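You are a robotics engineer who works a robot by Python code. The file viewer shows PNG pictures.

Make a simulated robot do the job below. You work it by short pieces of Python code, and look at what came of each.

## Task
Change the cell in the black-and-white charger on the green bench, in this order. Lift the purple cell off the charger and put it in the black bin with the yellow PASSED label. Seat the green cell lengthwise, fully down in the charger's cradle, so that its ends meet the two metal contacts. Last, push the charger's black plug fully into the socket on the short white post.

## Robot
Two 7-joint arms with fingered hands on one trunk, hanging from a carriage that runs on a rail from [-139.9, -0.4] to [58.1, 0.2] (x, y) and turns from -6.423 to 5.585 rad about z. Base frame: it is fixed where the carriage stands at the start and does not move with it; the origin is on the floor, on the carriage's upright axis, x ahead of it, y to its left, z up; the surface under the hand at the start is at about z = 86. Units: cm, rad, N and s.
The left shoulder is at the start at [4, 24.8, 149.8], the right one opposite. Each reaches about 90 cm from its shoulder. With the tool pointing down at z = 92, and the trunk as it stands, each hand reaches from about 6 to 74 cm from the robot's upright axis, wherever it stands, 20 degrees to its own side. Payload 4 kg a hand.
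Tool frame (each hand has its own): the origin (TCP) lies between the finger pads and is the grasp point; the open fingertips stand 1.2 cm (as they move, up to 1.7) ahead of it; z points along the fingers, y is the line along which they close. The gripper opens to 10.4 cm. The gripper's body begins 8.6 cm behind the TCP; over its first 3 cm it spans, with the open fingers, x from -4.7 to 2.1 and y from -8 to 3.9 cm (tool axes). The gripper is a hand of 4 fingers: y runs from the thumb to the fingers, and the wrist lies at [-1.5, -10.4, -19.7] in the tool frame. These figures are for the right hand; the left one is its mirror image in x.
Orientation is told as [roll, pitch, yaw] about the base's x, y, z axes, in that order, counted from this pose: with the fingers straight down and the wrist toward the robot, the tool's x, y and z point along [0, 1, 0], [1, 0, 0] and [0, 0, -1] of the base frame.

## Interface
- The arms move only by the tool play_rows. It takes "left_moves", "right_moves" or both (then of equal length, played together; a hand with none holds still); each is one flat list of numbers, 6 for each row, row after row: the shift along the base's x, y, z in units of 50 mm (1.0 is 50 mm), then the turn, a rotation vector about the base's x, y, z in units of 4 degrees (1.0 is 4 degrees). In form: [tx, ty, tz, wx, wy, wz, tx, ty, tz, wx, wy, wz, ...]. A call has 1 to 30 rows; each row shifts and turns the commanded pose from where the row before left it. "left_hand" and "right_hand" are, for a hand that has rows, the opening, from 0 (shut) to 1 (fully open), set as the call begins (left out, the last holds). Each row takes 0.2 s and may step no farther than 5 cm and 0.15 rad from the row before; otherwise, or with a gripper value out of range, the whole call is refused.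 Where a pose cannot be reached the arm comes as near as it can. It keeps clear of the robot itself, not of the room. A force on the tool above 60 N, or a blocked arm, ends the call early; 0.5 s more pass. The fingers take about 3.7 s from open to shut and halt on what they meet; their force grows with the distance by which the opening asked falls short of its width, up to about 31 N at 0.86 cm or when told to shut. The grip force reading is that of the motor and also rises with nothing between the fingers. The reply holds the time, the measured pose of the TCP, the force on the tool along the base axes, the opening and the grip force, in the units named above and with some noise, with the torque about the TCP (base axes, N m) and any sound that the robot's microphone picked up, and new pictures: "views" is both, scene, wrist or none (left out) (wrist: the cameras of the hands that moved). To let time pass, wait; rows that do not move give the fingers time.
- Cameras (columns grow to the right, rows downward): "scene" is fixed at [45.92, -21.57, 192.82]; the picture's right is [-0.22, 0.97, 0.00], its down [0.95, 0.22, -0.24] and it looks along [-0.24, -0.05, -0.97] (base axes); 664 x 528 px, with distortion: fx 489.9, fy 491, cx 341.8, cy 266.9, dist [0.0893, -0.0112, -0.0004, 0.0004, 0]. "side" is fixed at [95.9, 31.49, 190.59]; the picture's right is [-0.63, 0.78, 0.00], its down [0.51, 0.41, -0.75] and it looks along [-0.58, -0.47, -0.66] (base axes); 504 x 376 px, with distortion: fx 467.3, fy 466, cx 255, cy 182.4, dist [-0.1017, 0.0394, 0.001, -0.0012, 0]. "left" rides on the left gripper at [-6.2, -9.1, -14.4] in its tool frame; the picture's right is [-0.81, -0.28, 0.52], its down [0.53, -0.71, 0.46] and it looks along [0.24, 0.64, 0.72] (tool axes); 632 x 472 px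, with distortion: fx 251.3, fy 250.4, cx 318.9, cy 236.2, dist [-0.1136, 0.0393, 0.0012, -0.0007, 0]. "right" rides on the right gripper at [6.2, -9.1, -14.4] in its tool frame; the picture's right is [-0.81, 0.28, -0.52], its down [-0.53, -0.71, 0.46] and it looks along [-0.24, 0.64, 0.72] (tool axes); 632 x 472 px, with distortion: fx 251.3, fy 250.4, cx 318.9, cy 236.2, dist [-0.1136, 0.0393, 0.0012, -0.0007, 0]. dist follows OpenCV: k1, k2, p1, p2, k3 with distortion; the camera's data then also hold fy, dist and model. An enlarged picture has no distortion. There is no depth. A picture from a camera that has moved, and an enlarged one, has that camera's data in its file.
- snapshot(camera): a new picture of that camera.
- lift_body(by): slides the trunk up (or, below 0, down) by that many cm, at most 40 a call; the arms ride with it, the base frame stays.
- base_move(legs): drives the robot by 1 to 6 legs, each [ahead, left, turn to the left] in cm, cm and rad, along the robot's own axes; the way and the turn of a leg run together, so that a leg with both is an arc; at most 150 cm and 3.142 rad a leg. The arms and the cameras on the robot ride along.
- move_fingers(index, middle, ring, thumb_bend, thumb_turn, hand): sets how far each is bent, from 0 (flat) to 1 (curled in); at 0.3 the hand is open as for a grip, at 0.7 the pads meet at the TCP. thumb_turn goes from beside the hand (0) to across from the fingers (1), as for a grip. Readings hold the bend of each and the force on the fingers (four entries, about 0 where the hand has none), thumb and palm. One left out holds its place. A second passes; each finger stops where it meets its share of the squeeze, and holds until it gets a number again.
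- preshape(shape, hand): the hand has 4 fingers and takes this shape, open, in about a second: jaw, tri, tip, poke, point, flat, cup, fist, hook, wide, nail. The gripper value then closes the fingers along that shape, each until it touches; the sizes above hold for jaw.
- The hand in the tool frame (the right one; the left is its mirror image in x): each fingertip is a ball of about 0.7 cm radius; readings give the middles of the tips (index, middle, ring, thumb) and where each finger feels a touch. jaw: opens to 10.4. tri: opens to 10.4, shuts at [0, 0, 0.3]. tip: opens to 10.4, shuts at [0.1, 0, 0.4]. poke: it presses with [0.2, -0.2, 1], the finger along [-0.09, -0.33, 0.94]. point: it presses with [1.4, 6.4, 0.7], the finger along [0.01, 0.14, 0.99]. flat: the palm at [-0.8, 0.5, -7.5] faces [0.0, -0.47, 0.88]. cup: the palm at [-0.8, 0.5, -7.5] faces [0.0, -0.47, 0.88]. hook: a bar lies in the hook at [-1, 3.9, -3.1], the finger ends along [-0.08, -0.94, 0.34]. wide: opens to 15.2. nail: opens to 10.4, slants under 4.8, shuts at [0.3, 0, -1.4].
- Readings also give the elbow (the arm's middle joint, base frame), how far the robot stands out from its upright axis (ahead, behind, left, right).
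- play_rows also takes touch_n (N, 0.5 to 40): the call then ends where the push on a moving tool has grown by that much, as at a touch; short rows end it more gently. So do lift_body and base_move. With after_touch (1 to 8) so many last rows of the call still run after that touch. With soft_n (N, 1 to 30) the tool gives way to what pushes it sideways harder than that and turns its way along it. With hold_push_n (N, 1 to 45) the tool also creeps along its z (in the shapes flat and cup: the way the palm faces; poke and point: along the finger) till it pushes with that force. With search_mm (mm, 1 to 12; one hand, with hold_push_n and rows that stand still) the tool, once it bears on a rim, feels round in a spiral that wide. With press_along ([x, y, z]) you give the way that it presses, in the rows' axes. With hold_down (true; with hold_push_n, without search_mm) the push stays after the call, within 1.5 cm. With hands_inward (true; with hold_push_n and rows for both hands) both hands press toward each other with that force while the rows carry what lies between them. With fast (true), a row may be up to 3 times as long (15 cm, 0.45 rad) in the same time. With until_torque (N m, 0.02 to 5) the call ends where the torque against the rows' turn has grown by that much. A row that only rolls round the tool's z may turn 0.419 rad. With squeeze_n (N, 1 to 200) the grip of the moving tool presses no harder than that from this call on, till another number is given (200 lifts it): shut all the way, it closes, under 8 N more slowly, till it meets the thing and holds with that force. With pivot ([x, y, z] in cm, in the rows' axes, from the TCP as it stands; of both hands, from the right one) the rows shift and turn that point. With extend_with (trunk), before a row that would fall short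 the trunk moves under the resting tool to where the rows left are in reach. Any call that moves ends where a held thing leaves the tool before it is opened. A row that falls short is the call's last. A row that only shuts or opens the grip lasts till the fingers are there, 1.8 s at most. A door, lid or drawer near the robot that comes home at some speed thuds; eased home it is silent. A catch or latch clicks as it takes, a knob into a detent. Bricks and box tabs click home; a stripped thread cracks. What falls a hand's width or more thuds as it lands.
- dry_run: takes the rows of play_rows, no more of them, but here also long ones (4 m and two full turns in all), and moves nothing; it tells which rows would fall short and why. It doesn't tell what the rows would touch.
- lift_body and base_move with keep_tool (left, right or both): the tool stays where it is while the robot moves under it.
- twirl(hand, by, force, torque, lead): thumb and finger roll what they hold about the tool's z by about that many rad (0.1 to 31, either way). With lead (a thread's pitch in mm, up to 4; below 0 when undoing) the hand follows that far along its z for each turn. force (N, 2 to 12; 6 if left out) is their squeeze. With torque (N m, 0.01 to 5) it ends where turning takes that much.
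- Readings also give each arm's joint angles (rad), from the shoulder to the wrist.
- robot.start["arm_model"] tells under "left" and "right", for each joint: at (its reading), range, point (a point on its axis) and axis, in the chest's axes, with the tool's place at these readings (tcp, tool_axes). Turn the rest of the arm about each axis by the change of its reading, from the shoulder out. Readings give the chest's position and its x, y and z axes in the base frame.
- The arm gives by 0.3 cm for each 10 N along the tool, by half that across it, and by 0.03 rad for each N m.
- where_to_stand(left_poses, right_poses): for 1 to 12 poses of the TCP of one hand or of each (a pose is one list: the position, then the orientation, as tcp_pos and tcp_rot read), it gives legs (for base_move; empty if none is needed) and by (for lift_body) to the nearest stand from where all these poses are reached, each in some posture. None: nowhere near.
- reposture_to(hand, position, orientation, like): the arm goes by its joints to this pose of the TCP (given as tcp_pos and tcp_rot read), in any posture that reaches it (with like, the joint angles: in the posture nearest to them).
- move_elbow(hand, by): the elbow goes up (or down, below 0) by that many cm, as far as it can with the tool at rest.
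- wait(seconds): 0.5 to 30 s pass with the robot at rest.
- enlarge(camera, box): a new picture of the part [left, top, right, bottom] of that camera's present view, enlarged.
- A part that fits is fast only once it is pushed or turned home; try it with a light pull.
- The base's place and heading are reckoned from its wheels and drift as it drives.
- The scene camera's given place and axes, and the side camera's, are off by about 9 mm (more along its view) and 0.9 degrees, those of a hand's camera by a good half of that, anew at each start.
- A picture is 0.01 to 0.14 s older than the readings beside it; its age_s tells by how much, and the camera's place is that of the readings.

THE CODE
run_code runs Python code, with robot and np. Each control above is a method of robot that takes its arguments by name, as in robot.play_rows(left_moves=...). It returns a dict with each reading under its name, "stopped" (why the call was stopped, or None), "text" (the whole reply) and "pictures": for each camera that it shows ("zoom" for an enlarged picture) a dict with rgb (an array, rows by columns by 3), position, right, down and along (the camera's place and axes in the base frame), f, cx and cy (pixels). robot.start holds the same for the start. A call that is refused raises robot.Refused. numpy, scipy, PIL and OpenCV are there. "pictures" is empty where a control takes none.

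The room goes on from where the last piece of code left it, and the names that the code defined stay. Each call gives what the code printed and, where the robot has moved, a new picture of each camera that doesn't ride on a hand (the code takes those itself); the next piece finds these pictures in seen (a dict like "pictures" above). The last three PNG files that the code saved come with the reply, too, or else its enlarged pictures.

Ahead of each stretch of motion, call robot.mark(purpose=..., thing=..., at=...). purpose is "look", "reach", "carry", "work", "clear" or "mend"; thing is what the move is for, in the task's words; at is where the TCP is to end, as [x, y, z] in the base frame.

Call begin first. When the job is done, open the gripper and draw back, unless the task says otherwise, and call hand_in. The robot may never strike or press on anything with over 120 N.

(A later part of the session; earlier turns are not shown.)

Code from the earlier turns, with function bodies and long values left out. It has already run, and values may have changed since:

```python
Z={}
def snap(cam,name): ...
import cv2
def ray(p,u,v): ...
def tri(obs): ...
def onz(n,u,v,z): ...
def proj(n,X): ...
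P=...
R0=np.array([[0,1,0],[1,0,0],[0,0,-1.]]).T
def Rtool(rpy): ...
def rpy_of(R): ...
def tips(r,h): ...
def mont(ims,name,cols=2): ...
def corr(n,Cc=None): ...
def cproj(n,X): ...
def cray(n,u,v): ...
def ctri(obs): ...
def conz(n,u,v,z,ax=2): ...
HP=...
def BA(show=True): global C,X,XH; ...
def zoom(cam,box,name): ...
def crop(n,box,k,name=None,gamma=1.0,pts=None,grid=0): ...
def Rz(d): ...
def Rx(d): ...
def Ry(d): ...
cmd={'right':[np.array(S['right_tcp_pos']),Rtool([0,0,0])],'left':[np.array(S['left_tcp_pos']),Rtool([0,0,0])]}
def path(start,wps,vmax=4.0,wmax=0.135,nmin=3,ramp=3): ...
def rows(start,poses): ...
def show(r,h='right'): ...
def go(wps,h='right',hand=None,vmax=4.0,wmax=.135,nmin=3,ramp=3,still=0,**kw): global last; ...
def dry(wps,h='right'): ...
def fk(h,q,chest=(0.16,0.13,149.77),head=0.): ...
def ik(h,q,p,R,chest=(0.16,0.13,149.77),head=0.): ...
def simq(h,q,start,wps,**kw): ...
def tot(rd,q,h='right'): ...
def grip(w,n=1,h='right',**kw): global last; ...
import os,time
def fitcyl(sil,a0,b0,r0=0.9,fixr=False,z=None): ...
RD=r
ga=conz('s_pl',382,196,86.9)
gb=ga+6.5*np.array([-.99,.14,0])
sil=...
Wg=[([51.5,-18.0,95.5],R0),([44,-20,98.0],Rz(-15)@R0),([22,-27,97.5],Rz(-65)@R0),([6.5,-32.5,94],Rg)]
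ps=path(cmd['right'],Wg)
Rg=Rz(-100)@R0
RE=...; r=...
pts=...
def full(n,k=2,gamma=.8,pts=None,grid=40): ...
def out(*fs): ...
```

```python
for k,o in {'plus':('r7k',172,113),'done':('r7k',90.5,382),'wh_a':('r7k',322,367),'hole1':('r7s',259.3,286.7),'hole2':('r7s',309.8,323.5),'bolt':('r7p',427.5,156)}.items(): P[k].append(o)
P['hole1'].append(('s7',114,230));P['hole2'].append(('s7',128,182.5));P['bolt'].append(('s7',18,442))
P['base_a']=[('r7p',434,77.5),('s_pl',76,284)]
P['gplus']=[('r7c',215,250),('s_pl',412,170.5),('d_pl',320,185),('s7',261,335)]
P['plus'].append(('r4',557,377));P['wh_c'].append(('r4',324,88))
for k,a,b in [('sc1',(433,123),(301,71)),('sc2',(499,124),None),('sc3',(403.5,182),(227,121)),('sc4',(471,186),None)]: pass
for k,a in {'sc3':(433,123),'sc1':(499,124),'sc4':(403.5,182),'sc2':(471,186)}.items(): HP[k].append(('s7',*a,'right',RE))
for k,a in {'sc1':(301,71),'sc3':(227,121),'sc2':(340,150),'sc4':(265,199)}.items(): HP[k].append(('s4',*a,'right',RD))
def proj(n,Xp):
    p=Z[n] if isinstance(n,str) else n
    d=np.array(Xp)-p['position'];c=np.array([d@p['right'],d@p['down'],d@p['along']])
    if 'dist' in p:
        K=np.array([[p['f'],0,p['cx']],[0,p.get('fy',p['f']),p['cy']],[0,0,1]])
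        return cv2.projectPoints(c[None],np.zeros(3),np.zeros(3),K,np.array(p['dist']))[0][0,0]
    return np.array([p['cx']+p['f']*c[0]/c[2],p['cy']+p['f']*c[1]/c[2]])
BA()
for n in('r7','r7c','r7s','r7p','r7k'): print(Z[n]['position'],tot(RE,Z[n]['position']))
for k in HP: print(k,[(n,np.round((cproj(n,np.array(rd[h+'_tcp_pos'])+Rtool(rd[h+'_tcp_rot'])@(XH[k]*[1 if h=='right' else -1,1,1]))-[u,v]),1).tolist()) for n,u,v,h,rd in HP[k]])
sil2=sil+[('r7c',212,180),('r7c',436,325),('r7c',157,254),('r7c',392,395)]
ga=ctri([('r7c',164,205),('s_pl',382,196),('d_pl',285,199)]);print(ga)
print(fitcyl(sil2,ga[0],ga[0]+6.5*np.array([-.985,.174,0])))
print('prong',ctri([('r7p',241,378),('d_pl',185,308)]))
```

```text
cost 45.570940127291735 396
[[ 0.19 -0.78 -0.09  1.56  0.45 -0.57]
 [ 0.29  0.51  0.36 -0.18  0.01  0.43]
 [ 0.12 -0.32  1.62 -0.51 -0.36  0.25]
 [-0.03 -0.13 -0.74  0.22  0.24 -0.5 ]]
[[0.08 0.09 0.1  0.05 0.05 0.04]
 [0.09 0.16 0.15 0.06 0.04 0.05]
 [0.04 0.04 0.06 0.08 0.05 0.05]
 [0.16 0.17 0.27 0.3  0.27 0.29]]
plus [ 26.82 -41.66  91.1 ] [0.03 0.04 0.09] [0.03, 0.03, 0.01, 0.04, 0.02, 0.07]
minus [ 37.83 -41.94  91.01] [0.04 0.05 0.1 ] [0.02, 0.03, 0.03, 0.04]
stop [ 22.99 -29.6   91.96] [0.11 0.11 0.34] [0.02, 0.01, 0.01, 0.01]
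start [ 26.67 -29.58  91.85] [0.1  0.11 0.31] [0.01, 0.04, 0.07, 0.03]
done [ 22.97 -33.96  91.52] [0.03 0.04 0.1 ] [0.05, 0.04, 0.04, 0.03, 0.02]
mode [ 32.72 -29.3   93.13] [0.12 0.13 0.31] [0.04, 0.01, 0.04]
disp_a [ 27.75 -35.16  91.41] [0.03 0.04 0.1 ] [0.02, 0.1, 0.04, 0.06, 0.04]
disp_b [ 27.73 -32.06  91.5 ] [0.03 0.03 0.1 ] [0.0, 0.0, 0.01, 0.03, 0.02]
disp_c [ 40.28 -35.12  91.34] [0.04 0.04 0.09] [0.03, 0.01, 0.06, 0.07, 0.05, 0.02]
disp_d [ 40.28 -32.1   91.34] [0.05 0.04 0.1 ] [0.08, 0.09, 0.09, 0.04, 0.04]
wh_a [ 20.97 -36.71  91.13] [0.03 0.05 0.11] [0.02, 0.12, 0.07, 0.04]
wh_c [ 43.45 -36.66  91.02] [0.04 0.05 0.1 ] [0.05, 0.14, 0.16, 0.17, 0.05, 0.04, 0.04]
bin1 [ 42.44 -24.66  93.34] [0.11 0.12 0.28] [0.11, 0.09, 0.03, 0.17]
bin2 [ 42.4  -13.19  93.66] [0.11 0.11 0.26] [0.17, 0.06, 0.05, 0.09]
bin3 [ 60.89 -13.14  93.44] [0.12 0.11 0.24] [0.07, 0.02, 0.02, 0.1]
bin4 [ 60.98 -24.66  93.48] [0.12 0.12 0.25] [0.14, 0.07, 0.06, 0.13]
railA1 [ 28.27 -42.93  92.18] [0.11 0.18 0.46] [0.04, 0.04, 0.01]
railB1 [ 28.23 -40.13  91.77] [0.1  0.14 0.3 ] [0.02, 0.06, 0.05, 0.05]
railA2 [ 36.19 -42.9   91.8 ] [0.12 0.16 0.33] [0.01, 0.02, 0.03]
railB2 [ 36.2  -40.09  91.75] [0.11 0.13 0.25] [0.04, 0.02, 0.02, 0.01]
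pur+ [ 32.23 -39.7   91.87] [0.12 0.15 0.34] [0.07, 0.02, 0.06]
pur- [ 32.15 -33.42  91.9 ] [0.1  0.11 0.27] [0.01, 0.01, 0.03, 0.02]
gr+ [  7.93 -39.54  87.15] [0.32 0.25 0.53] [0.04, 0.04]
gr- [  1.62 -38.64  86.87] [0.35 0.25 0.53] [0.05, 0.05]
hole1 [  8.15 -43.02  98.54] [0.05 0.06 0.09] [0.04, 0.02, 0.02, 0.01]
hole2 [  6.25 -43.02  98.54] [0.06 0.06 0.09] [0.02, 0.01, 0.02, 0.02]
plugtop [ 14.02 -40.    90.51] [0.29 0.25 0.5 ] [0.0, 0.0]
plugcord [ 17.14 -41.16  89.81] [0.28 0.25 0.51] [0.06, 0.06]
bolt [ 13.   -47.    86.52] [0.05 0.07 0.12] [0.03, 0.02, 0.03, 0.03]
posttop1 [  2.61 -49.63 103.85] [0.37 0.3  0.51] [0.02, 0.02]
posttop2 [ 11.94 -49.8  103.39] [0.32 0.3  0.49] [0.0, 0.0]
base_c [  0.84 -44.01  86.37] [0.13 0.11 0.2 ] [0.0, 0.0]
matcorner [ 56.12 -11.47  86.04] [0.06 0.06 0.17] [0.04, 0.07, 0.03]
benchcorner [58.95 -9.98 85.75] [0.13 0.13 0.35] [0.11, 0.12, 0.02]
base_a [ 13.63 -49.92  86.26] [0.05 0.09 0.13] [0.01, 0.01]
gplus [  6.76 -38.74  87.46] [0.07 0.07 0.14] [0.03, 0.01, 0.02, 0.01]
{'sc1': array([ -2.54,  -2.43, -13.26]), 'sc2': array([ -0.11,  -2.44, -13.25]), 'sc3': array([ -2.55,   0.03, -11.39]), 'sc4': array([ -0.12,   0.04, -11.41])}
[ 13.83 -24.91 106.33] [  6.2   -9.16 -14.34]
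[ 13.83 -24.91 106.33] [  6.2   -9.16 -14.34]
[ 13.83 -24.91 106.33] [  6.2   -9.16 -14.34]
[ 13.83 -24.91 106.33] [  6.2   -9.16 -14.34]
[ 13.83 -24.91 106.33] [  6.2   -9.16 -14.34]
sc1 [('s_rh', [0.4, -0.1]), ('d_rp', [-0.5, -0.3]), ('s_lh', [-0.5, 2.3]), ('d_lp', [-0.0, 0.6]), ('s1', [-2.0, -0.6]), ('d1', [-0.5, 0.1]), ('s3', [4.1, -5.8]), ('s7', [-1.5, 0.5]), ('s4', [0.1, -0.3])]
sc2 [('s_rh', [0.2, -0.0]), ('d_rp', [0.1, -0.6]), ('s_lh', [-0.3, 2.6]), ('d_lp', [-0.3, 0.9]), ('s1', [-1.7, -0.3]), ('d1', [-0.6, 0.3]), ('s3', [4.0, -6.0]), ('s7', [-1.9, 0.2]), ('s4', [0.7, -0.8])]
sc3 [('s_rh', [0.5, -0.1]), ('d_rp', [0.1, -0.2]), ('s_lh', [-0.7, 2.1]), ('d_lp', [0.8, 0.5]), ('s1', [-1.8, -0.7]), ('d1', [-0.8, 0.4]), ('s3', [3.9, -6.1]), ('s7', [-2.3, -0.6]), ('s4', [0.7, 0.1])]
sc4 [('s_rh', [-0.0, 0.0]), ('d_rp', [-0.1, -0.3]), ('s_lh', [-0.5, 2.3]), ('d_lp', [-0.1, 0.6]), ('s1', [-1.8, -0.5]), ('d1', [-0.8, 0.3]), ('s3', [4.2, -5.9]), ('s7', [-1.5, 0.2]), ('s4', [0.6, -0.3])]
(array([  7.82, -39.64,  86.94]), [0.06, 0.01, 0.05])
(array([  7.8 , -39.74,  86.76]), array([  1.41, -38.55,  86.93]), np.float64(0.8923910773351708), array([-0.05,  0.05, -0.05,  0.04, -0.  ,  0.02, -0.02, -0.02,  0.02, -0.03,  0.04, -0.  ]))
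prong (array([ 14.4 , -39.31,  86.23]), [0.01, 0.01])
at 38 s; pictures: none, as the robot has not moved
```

```python
for k in HP: HP[k]=[o for o in HP[k] if o[0]!='s3']
BA(False)
gc=np.array([4.6,-39.13,0]);tg=gc-2.8*Rg[:,1]-0.04*Rg[:,0];print(tg)
r=go([(tg+[0.1,0.25,89.8],Rg),(tg+[0,0,88.0],Rg)],hand=0.81,vmax=1.5);show(r);RF=r
zoom('right',[240,160,400,300],'r8');zoom('side',[215,140,295,210],'d8');zoom('scene',[260,160,370,250],'s8')
print(tips(r,'right'))
```

```text
cost 35.06999487635686 388
[[ 0.2  -0.83 -0.08  1.52  0.45 -0.53]
 [ 0.3   0.41  0.37 -0.23  0.01  0.46]
 [ 0.11 -0.32  1.62 -0.5  -0.35  0.24]
 [-0.03 -0.11 -0.74  0.27  0.24 -0.51]]
[[0.08 0.09 0.1  0.05 0.05 0.05]
 [0.09 0.16 0.15 0.07 0.04 0.05]
 [0.04 0.04 0.06 0.08 0.05 0.05]
 [0.16 0.17 0.27 0.3  0.27 0.3 ]]
[  5.05 -36.37   0.  ]
stopped None t 41.5
  tcp_pos [5.03, -36.21, 87.87]
  tcp_rot [-0.002, 0.001, -1.748]
  contact_force [-0.2, 0.0, -0.4]
  torque [0.0, 0.01, 0.02]
  grip_width 8.92
  grip_force 7.5
  bend [0.35, 0.37, 0.95, 0.37, 0.98]
  finger forces [0.1, 0.1, 0.0, 0.1, 0.0, 0.1]
  fingertips [[0.89, 4.94, 0.54], [-0.85, 4.95, 0.41], [-2.51, -0.72, -5.53], [-0.02, -5.01, 0.33]]
  joint angles [-1.0, 0.272, -0.133, 1.986, -0.55, -1.328, 2.279]
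  elbow [-20.9, -33.34, 130.34]
  right joints allow a turn about the tool's z of [1.396, -2.967]
  chest position [0.16, 0.13, 149.73]
[[  5.03 -41.23  87.32]
 [  3.32 -40.93  87.46]
 [  2.7  -35.07  93.41]
 [  5.89 -31.27  87.55]]
at 41 s; pictures: scene, side, r8.png, d8.png, s8.png
```

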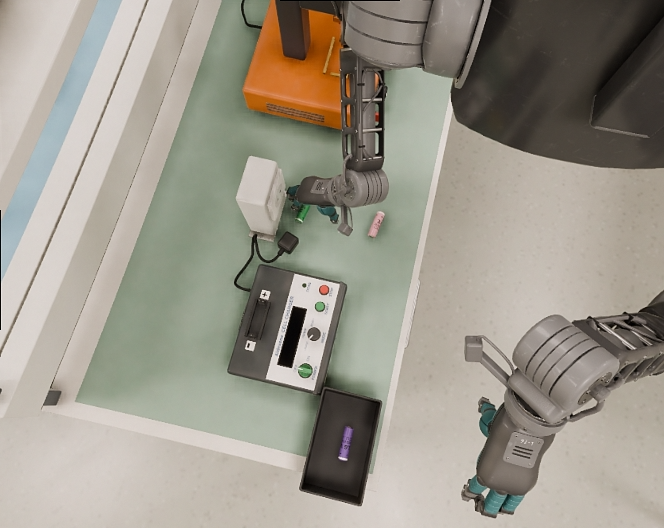

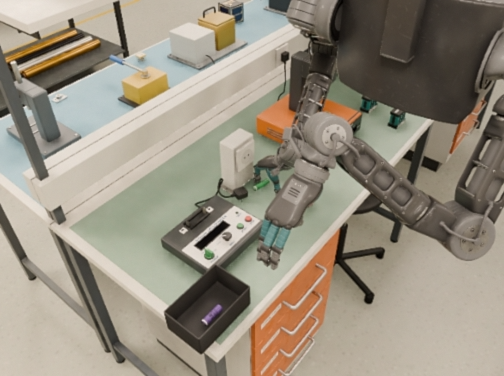

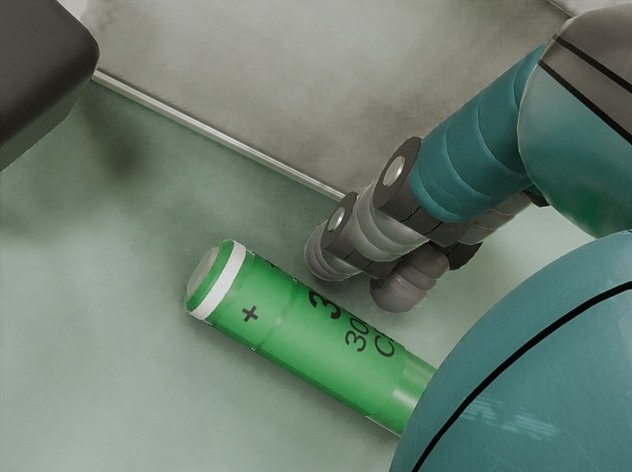

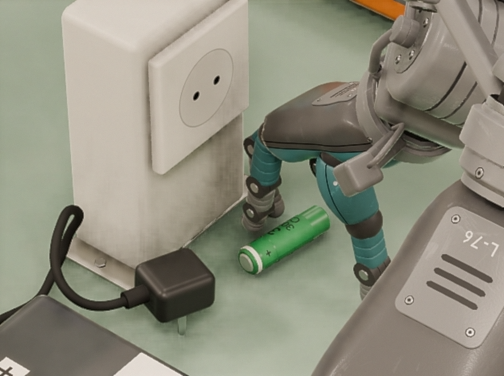

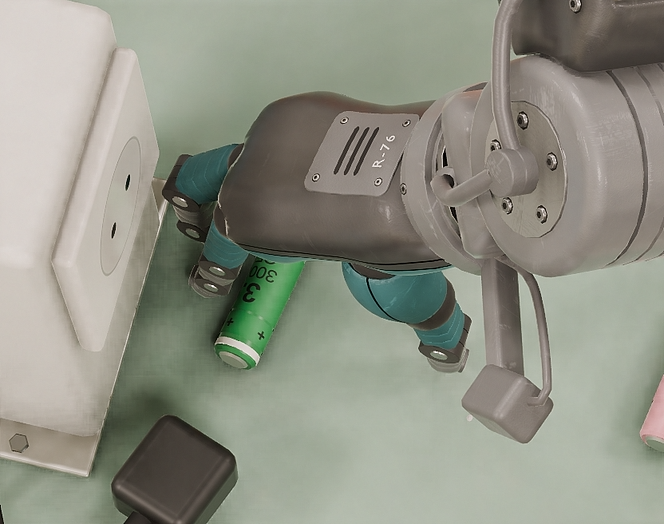

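```python
r=go([(tg+[0,-0.05,86.6],Rg)],vmax=0.2,touch_n=1.5);show(r);print(tips(r,'right'))
cmd['right'][1]=Rg
```

```text
stopped stopped in row 7 (right hand): the force on the tool changed by as much as was asked; the commanded pose now lies on the row's line, as far along as the tool got t 43.4
  tcp_pos [4.89, -36.3, 87.23]
  tcp_rot [-0.002, 0.001, -1.748]
  contact_force [0.1, 0.3, 0.3]
  torque [-0.03, 0.0, 0.02]
  grip_width 8.61
  grip_force 0.0
  bend [0.37, 0.37, 0.95, 0.37, 0.98]
  finger forces [0.0, 0.3, 0.0, 0.0, 0.0, 0.0]
  fingertips [[0.79, 4.89, 0.4], [-0.76, 5.03, 0.5], [-2.51, -0.72, -5.53], [-0.02, -5.01, 0.33]]
  joint angles [-0.988, 0.267, -0.134, 1.96, -0.553, -1.316, 2.283]
  elbow [-20.33, -32.91, 129.84]
  right joints allow a turn about the tool's z of [1.396, -2.967]
  chest position [0.16, 0.13, 149.73]
  stopped in row 7 (right hand) the force on the tool changed by as much as was asked; the commanded pose now lies on the row's line, as far along as the tool got
[[  4.8  -41.25  86.82]
 [  3.25 -41.12  86.73]
 [  2.56 -35.16  92.77]
 [  5.75 -31.36  86.91]]
at 43 s; pictures: scene, side
```

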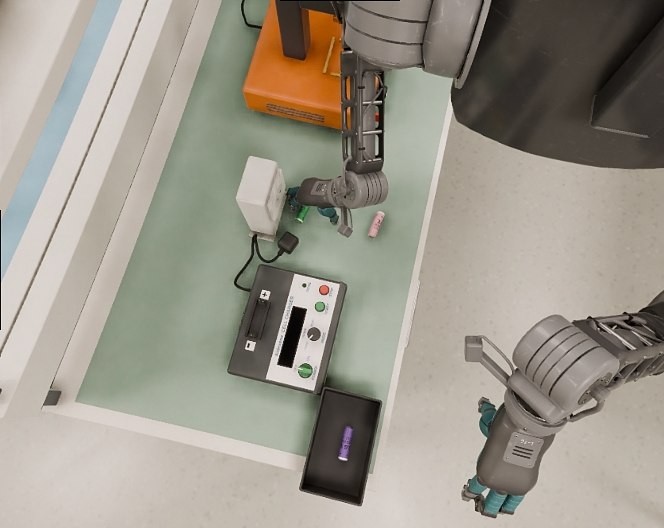

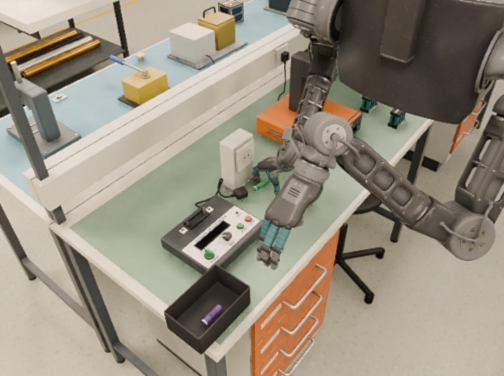

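```python
p0=cmd['right'][0].copy()
r=go([(p0+[0,0,-0.18],Rg)],hand=0,nmin=14,ramp=1,squeeze_n=8);show(r);RG=r;print(tips(r,'right'))
zoom('right',[240,200,400,360],'r9');zoom('side',[225,145,295,210],'d9');zoom('scene',[260,160,370,250],'s9')
```

```text
stopped None t 49.1
  tcp_pos [4.89, -36.3, 87.24]
  tcp_rot [-0.002, 0.001, -1.748]
  contact_force [-0.2, 0.9, 4.1]
  torque [0.03, -0.05, -0.02]
  grip_width 1.16
  grip_force 8.1
  bend [0.67, 0.67, 1.0, 0.63, 1.0]
  finger forces [5.1, 3.6, 0.1, 0.1, 10.0, 0.0]
  fingertips [[0.87, 1.11, 0.42], [-0.79, 1.08, 0.47], [-2.52, -0.4, -6.61], [0.01, -1.79, 0.33]]
  joint angles [-0.988, 0.267, -0.133, 1.96, -0.553, -1.314, 2.283]
  elbow [-20.33, -32.91, 129.84]
  right_touch [[0.8, 0.76, 0.58], [-0.91, 0.65, 0.39], None, [0.06, -1.38, 0.49]]
  right joints allow a turn about the tool's z of [1.396, -2.967]
  chest position [0.16, 0.13, 149.74]
[[  5.55 -37.55  86.82]
 [  3.92 -37.22  86.77]
 [  2.49 -35.47  93.86]
 [  5.21 -34.54  86.91]]
at 49 s; pictures: scene, side, r9.png, d9.png, s9.png
```

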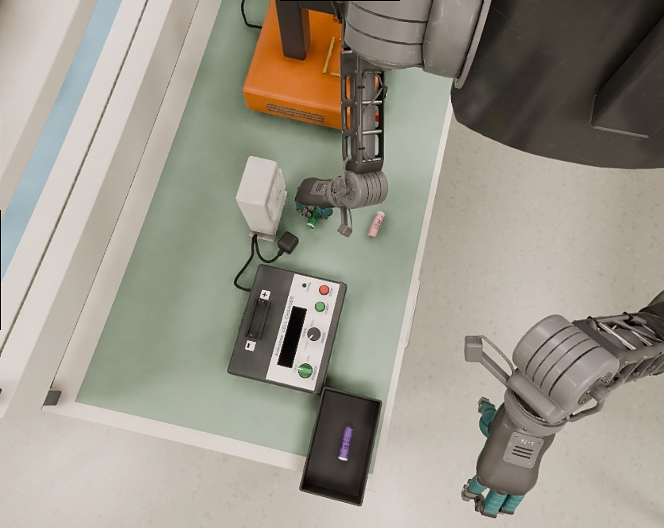

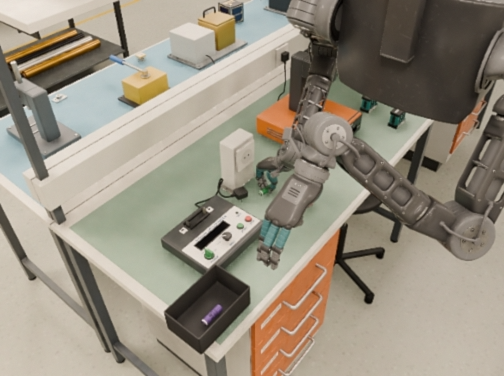

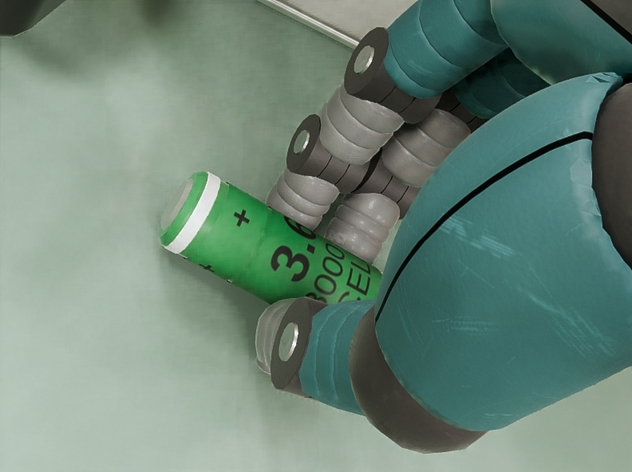

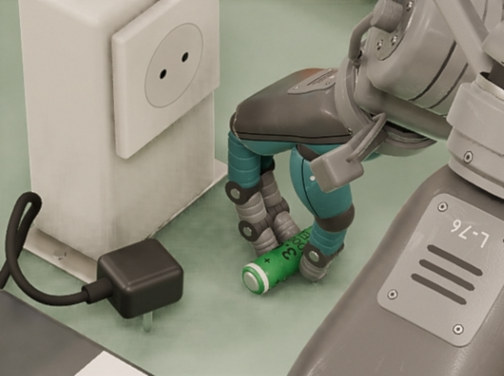

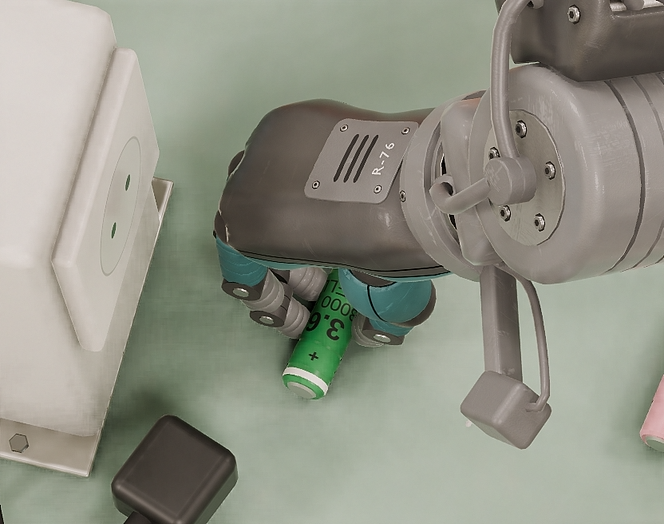

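```python
robot.mark(purpose='carry',thing='green cell to the charger cradle',at=[32.2,-41.5,93.0])
p0=cmd['right'][0].copy()
r=go([(p0+[0,0,1.8],Rg)],vmax=0.6);show(r);RH=r
zoom('right',[240,200,400,360],'r10a');zoom('side',[225,145,295,210],'d10');zoom('scene',[275,175,350,245],'s10')
r=robot.wait(seconds=1.0);show(r);RH2=r
zoom('right',[240,200,400,360],'r10b')
mont([full('r10a',1),full('r10b',1)],'c1.png');mont([full('s10',2),full('d10',2)],'c2.png',1)
```

```text
stopped None t 50.7
  tcp_pos [5.06, -36.38, 88.99]
  tcp_rot [-0.002, 0.001, -1.748]
  contact_force [-0.9, -0.8, -0.2]
  torque [0.0, -0.01, 0.01]
  grip_width 1.31
  grip_force 8.0
  bend [0.66, 0.67, 1.0, 0.63, 1.0]
  finger forces [4.3, 3.7, 0.0, 0.0, 7.8, 0.1]
  fingertips [[0.87, 1.11, 0.42], [-0.93, 1.18, 0.3], [-2.52, -0.4, -6.61], [0.03, -1.69, 0.34]]
  joint angles [-1.023, 0.271, -0.12, 2.025, -0.548, -1.337, 2.262]
  elbow [-21.22, -33.23, 130.73]
  right_touch [[0.89, 0.57, 0.42], [-0.94, 0.61, 0.36], None, [-0.14, -1.18, 0.36]]
  right joints allow a turn about the tool's z of [1.396, -2.967]
  chest position [0.16, 0.13, 149.73]
stopped None t 51.7
  tcp_pos [5.05, -36.37, 88.97]
  tcp_rot [-0.002, 0.001, -1.748]
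  contact_force [0.3, -0.1, -0.8]
  torque [-0.01, 0.03, 0.02]
  grip_width 1.24
  grip_force 8.1
  bend [0.66, 0.67, 1.0, 0.63, 1.0]
  finger forces [3.8, 3.8, 0.0, 0.0, 7.7, 0.1]
  fingertips [[0.87, 1.11, 0.42], [-0.88, 1.15, 0.4], [-2.52, -0.4, -6.61], [-0.03, -1.72, 0.3]]
  joint angles [-1.023, 0.271, -0.12, 2.023, -0.548, -1.337, 2.264]
  elbow [-21.22, -33.23, 130.73]
  right_mean force [0.19, -0.08, -0.48]
  right_touch [[0.97, 0.59, 0.43], [-0.9, 0.61, 0.43], None, [-0.02, -1.09, 0.24]]
  chest position [0.16, 0.13, 149.73]
at 52 s; pictures: scene, side, s10.png, r10b.png, c1.png
```

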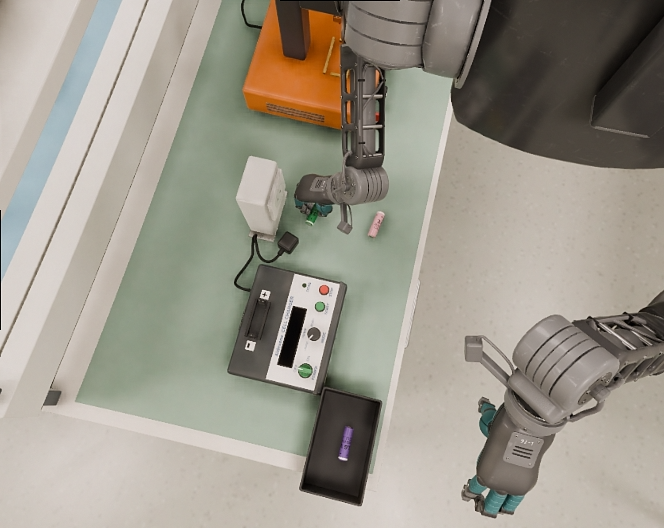

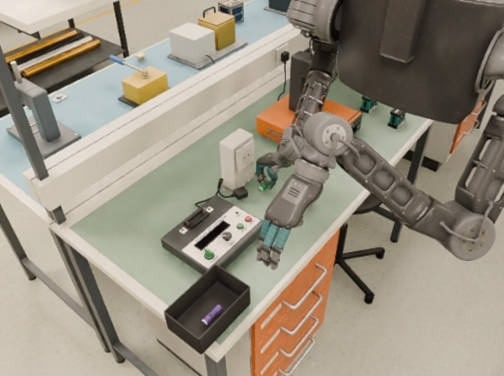

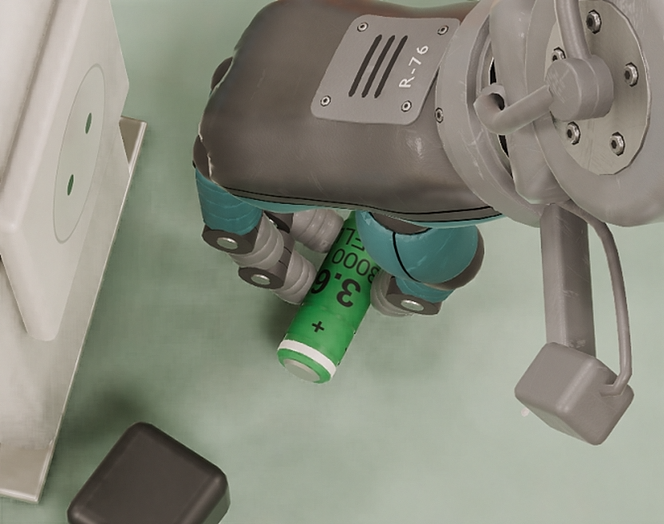

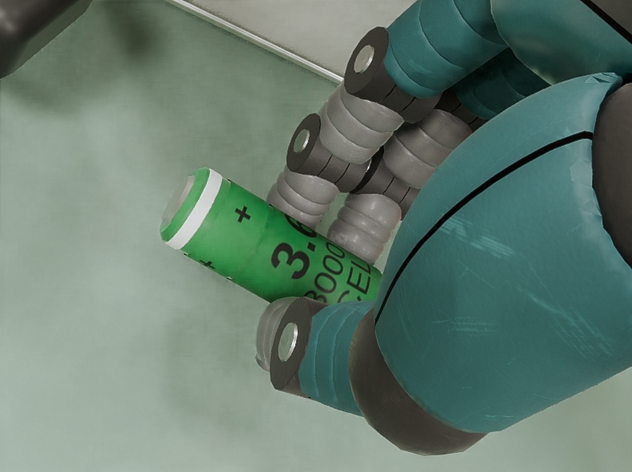

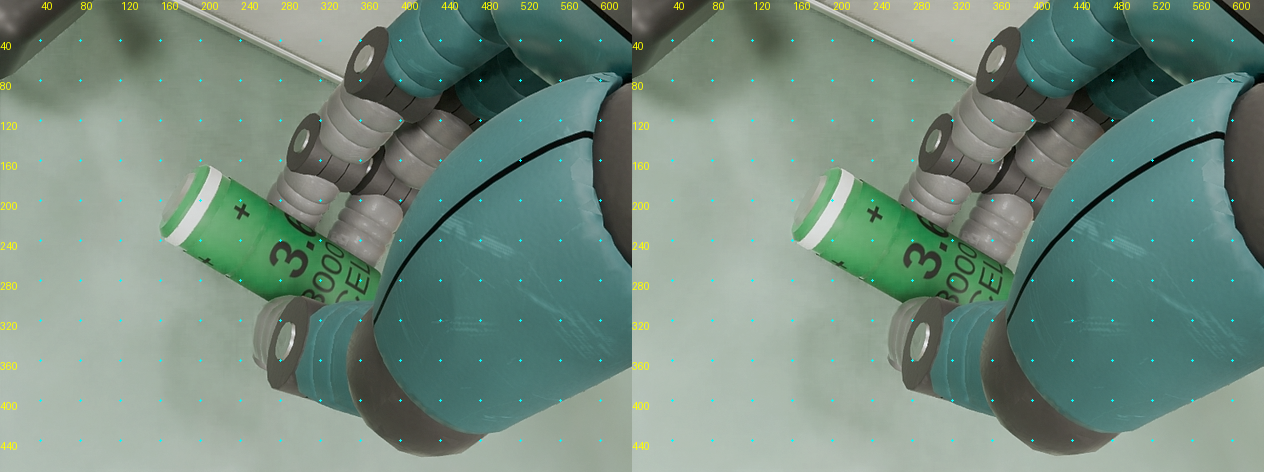

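```python
zoom('right',[240,200,400,360],'r10c')
def shift(a,b,box):
    A=cv2.cvtColor(Z[a]['rgb'],cv2.COLOR_RGB2GRAY);B=cv2.cvtColor(Z[b]['rgb'],cv2.COLOR_RGB2GRAY)
    k=4;up=lambda I:cv2.resize(I,None,fx=k,fy=k,interpolation=cv2.INTER_CUBIC)
    t=up(A[box[1]:box[3],box[0]:box[2]]);m=20;s=up(B[box[1]-m:box[3]+m,box[0]-m:box[2]+m])
    rr=cv2.matchTemplate(s,t,cv2.TM_CCOEFF_NORMED);_,mx,_,l=cv2.minMaxLoc(rr);return np.array(l)/k-m,round(mx,2)
for b in('r9','r10b','r10c'): print(b,shift('r10a',b,(228,198,256,228)),shift('r10a',b,(270,240,305,280)),shift('r10a',b,(325,258,365,295)),shift('r10a',b,(290,125,315,158)),shift('r10a',b,(272,320,300,362)))
mont([crop('s_cr',(190,90,340,190),6,None,.55,grid=10),crop('s_cr',(125,320,275,420),6,None,.55,grid=10),crop('d_cr',(225,40,345,130),7,None,.55,grid=10),crop('d_cr',(90,145,210,240),7,None,.55,grid=10)],'c1.png')
mont([crop('r1a',(345,300,445,380),8,None,.55,grid=10),crop('r3b',(450,340,600,440),6,None,.55,grid=10),crop('r4',(495,300,605,385),8,None,.55,grid=10),crop('r_cr',(390,110,490,185),8,None,.55,grid=10)],'c2.png')
mont([crop('s10',(250,200,450,400),4,None,.8,grid=20),crop('r10c',(140,150,400,330),4,None,.8,grid=20),crop('d10',(220,180,370,310),6,None,.8,grid=20)],'c3.png')
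for f in('r10c.png',): os.remove(f)
```

```text
r9 (array([0. , 6.5]), 0.98) (array([1.25, 4.5 ]), 0.98) (array([1. , 1.5]), 0.89) (array([0., 1.]), 0.99) (array([3. , 0.5]), 0.98)
r10b (array([1.  , 2.75]), 0.99) (array([1.5 , 1.75]), 0.99) (array([1.25, 0.25]), 0.97) (array([0.  , 0.25]), 1.0) (array([2.5, 0.5]), 0.99)
r10c (array([1.  , 2.75]), 0.99) (array([1.5 , 1.75]), 0.99) (array([1.25, 0.25]), 0.97) (array([0.  , 0.25]), 1.0) (array([2.5, 0.5]), 0.99)
at 52 s; pictures: c1.png, c2.png
```

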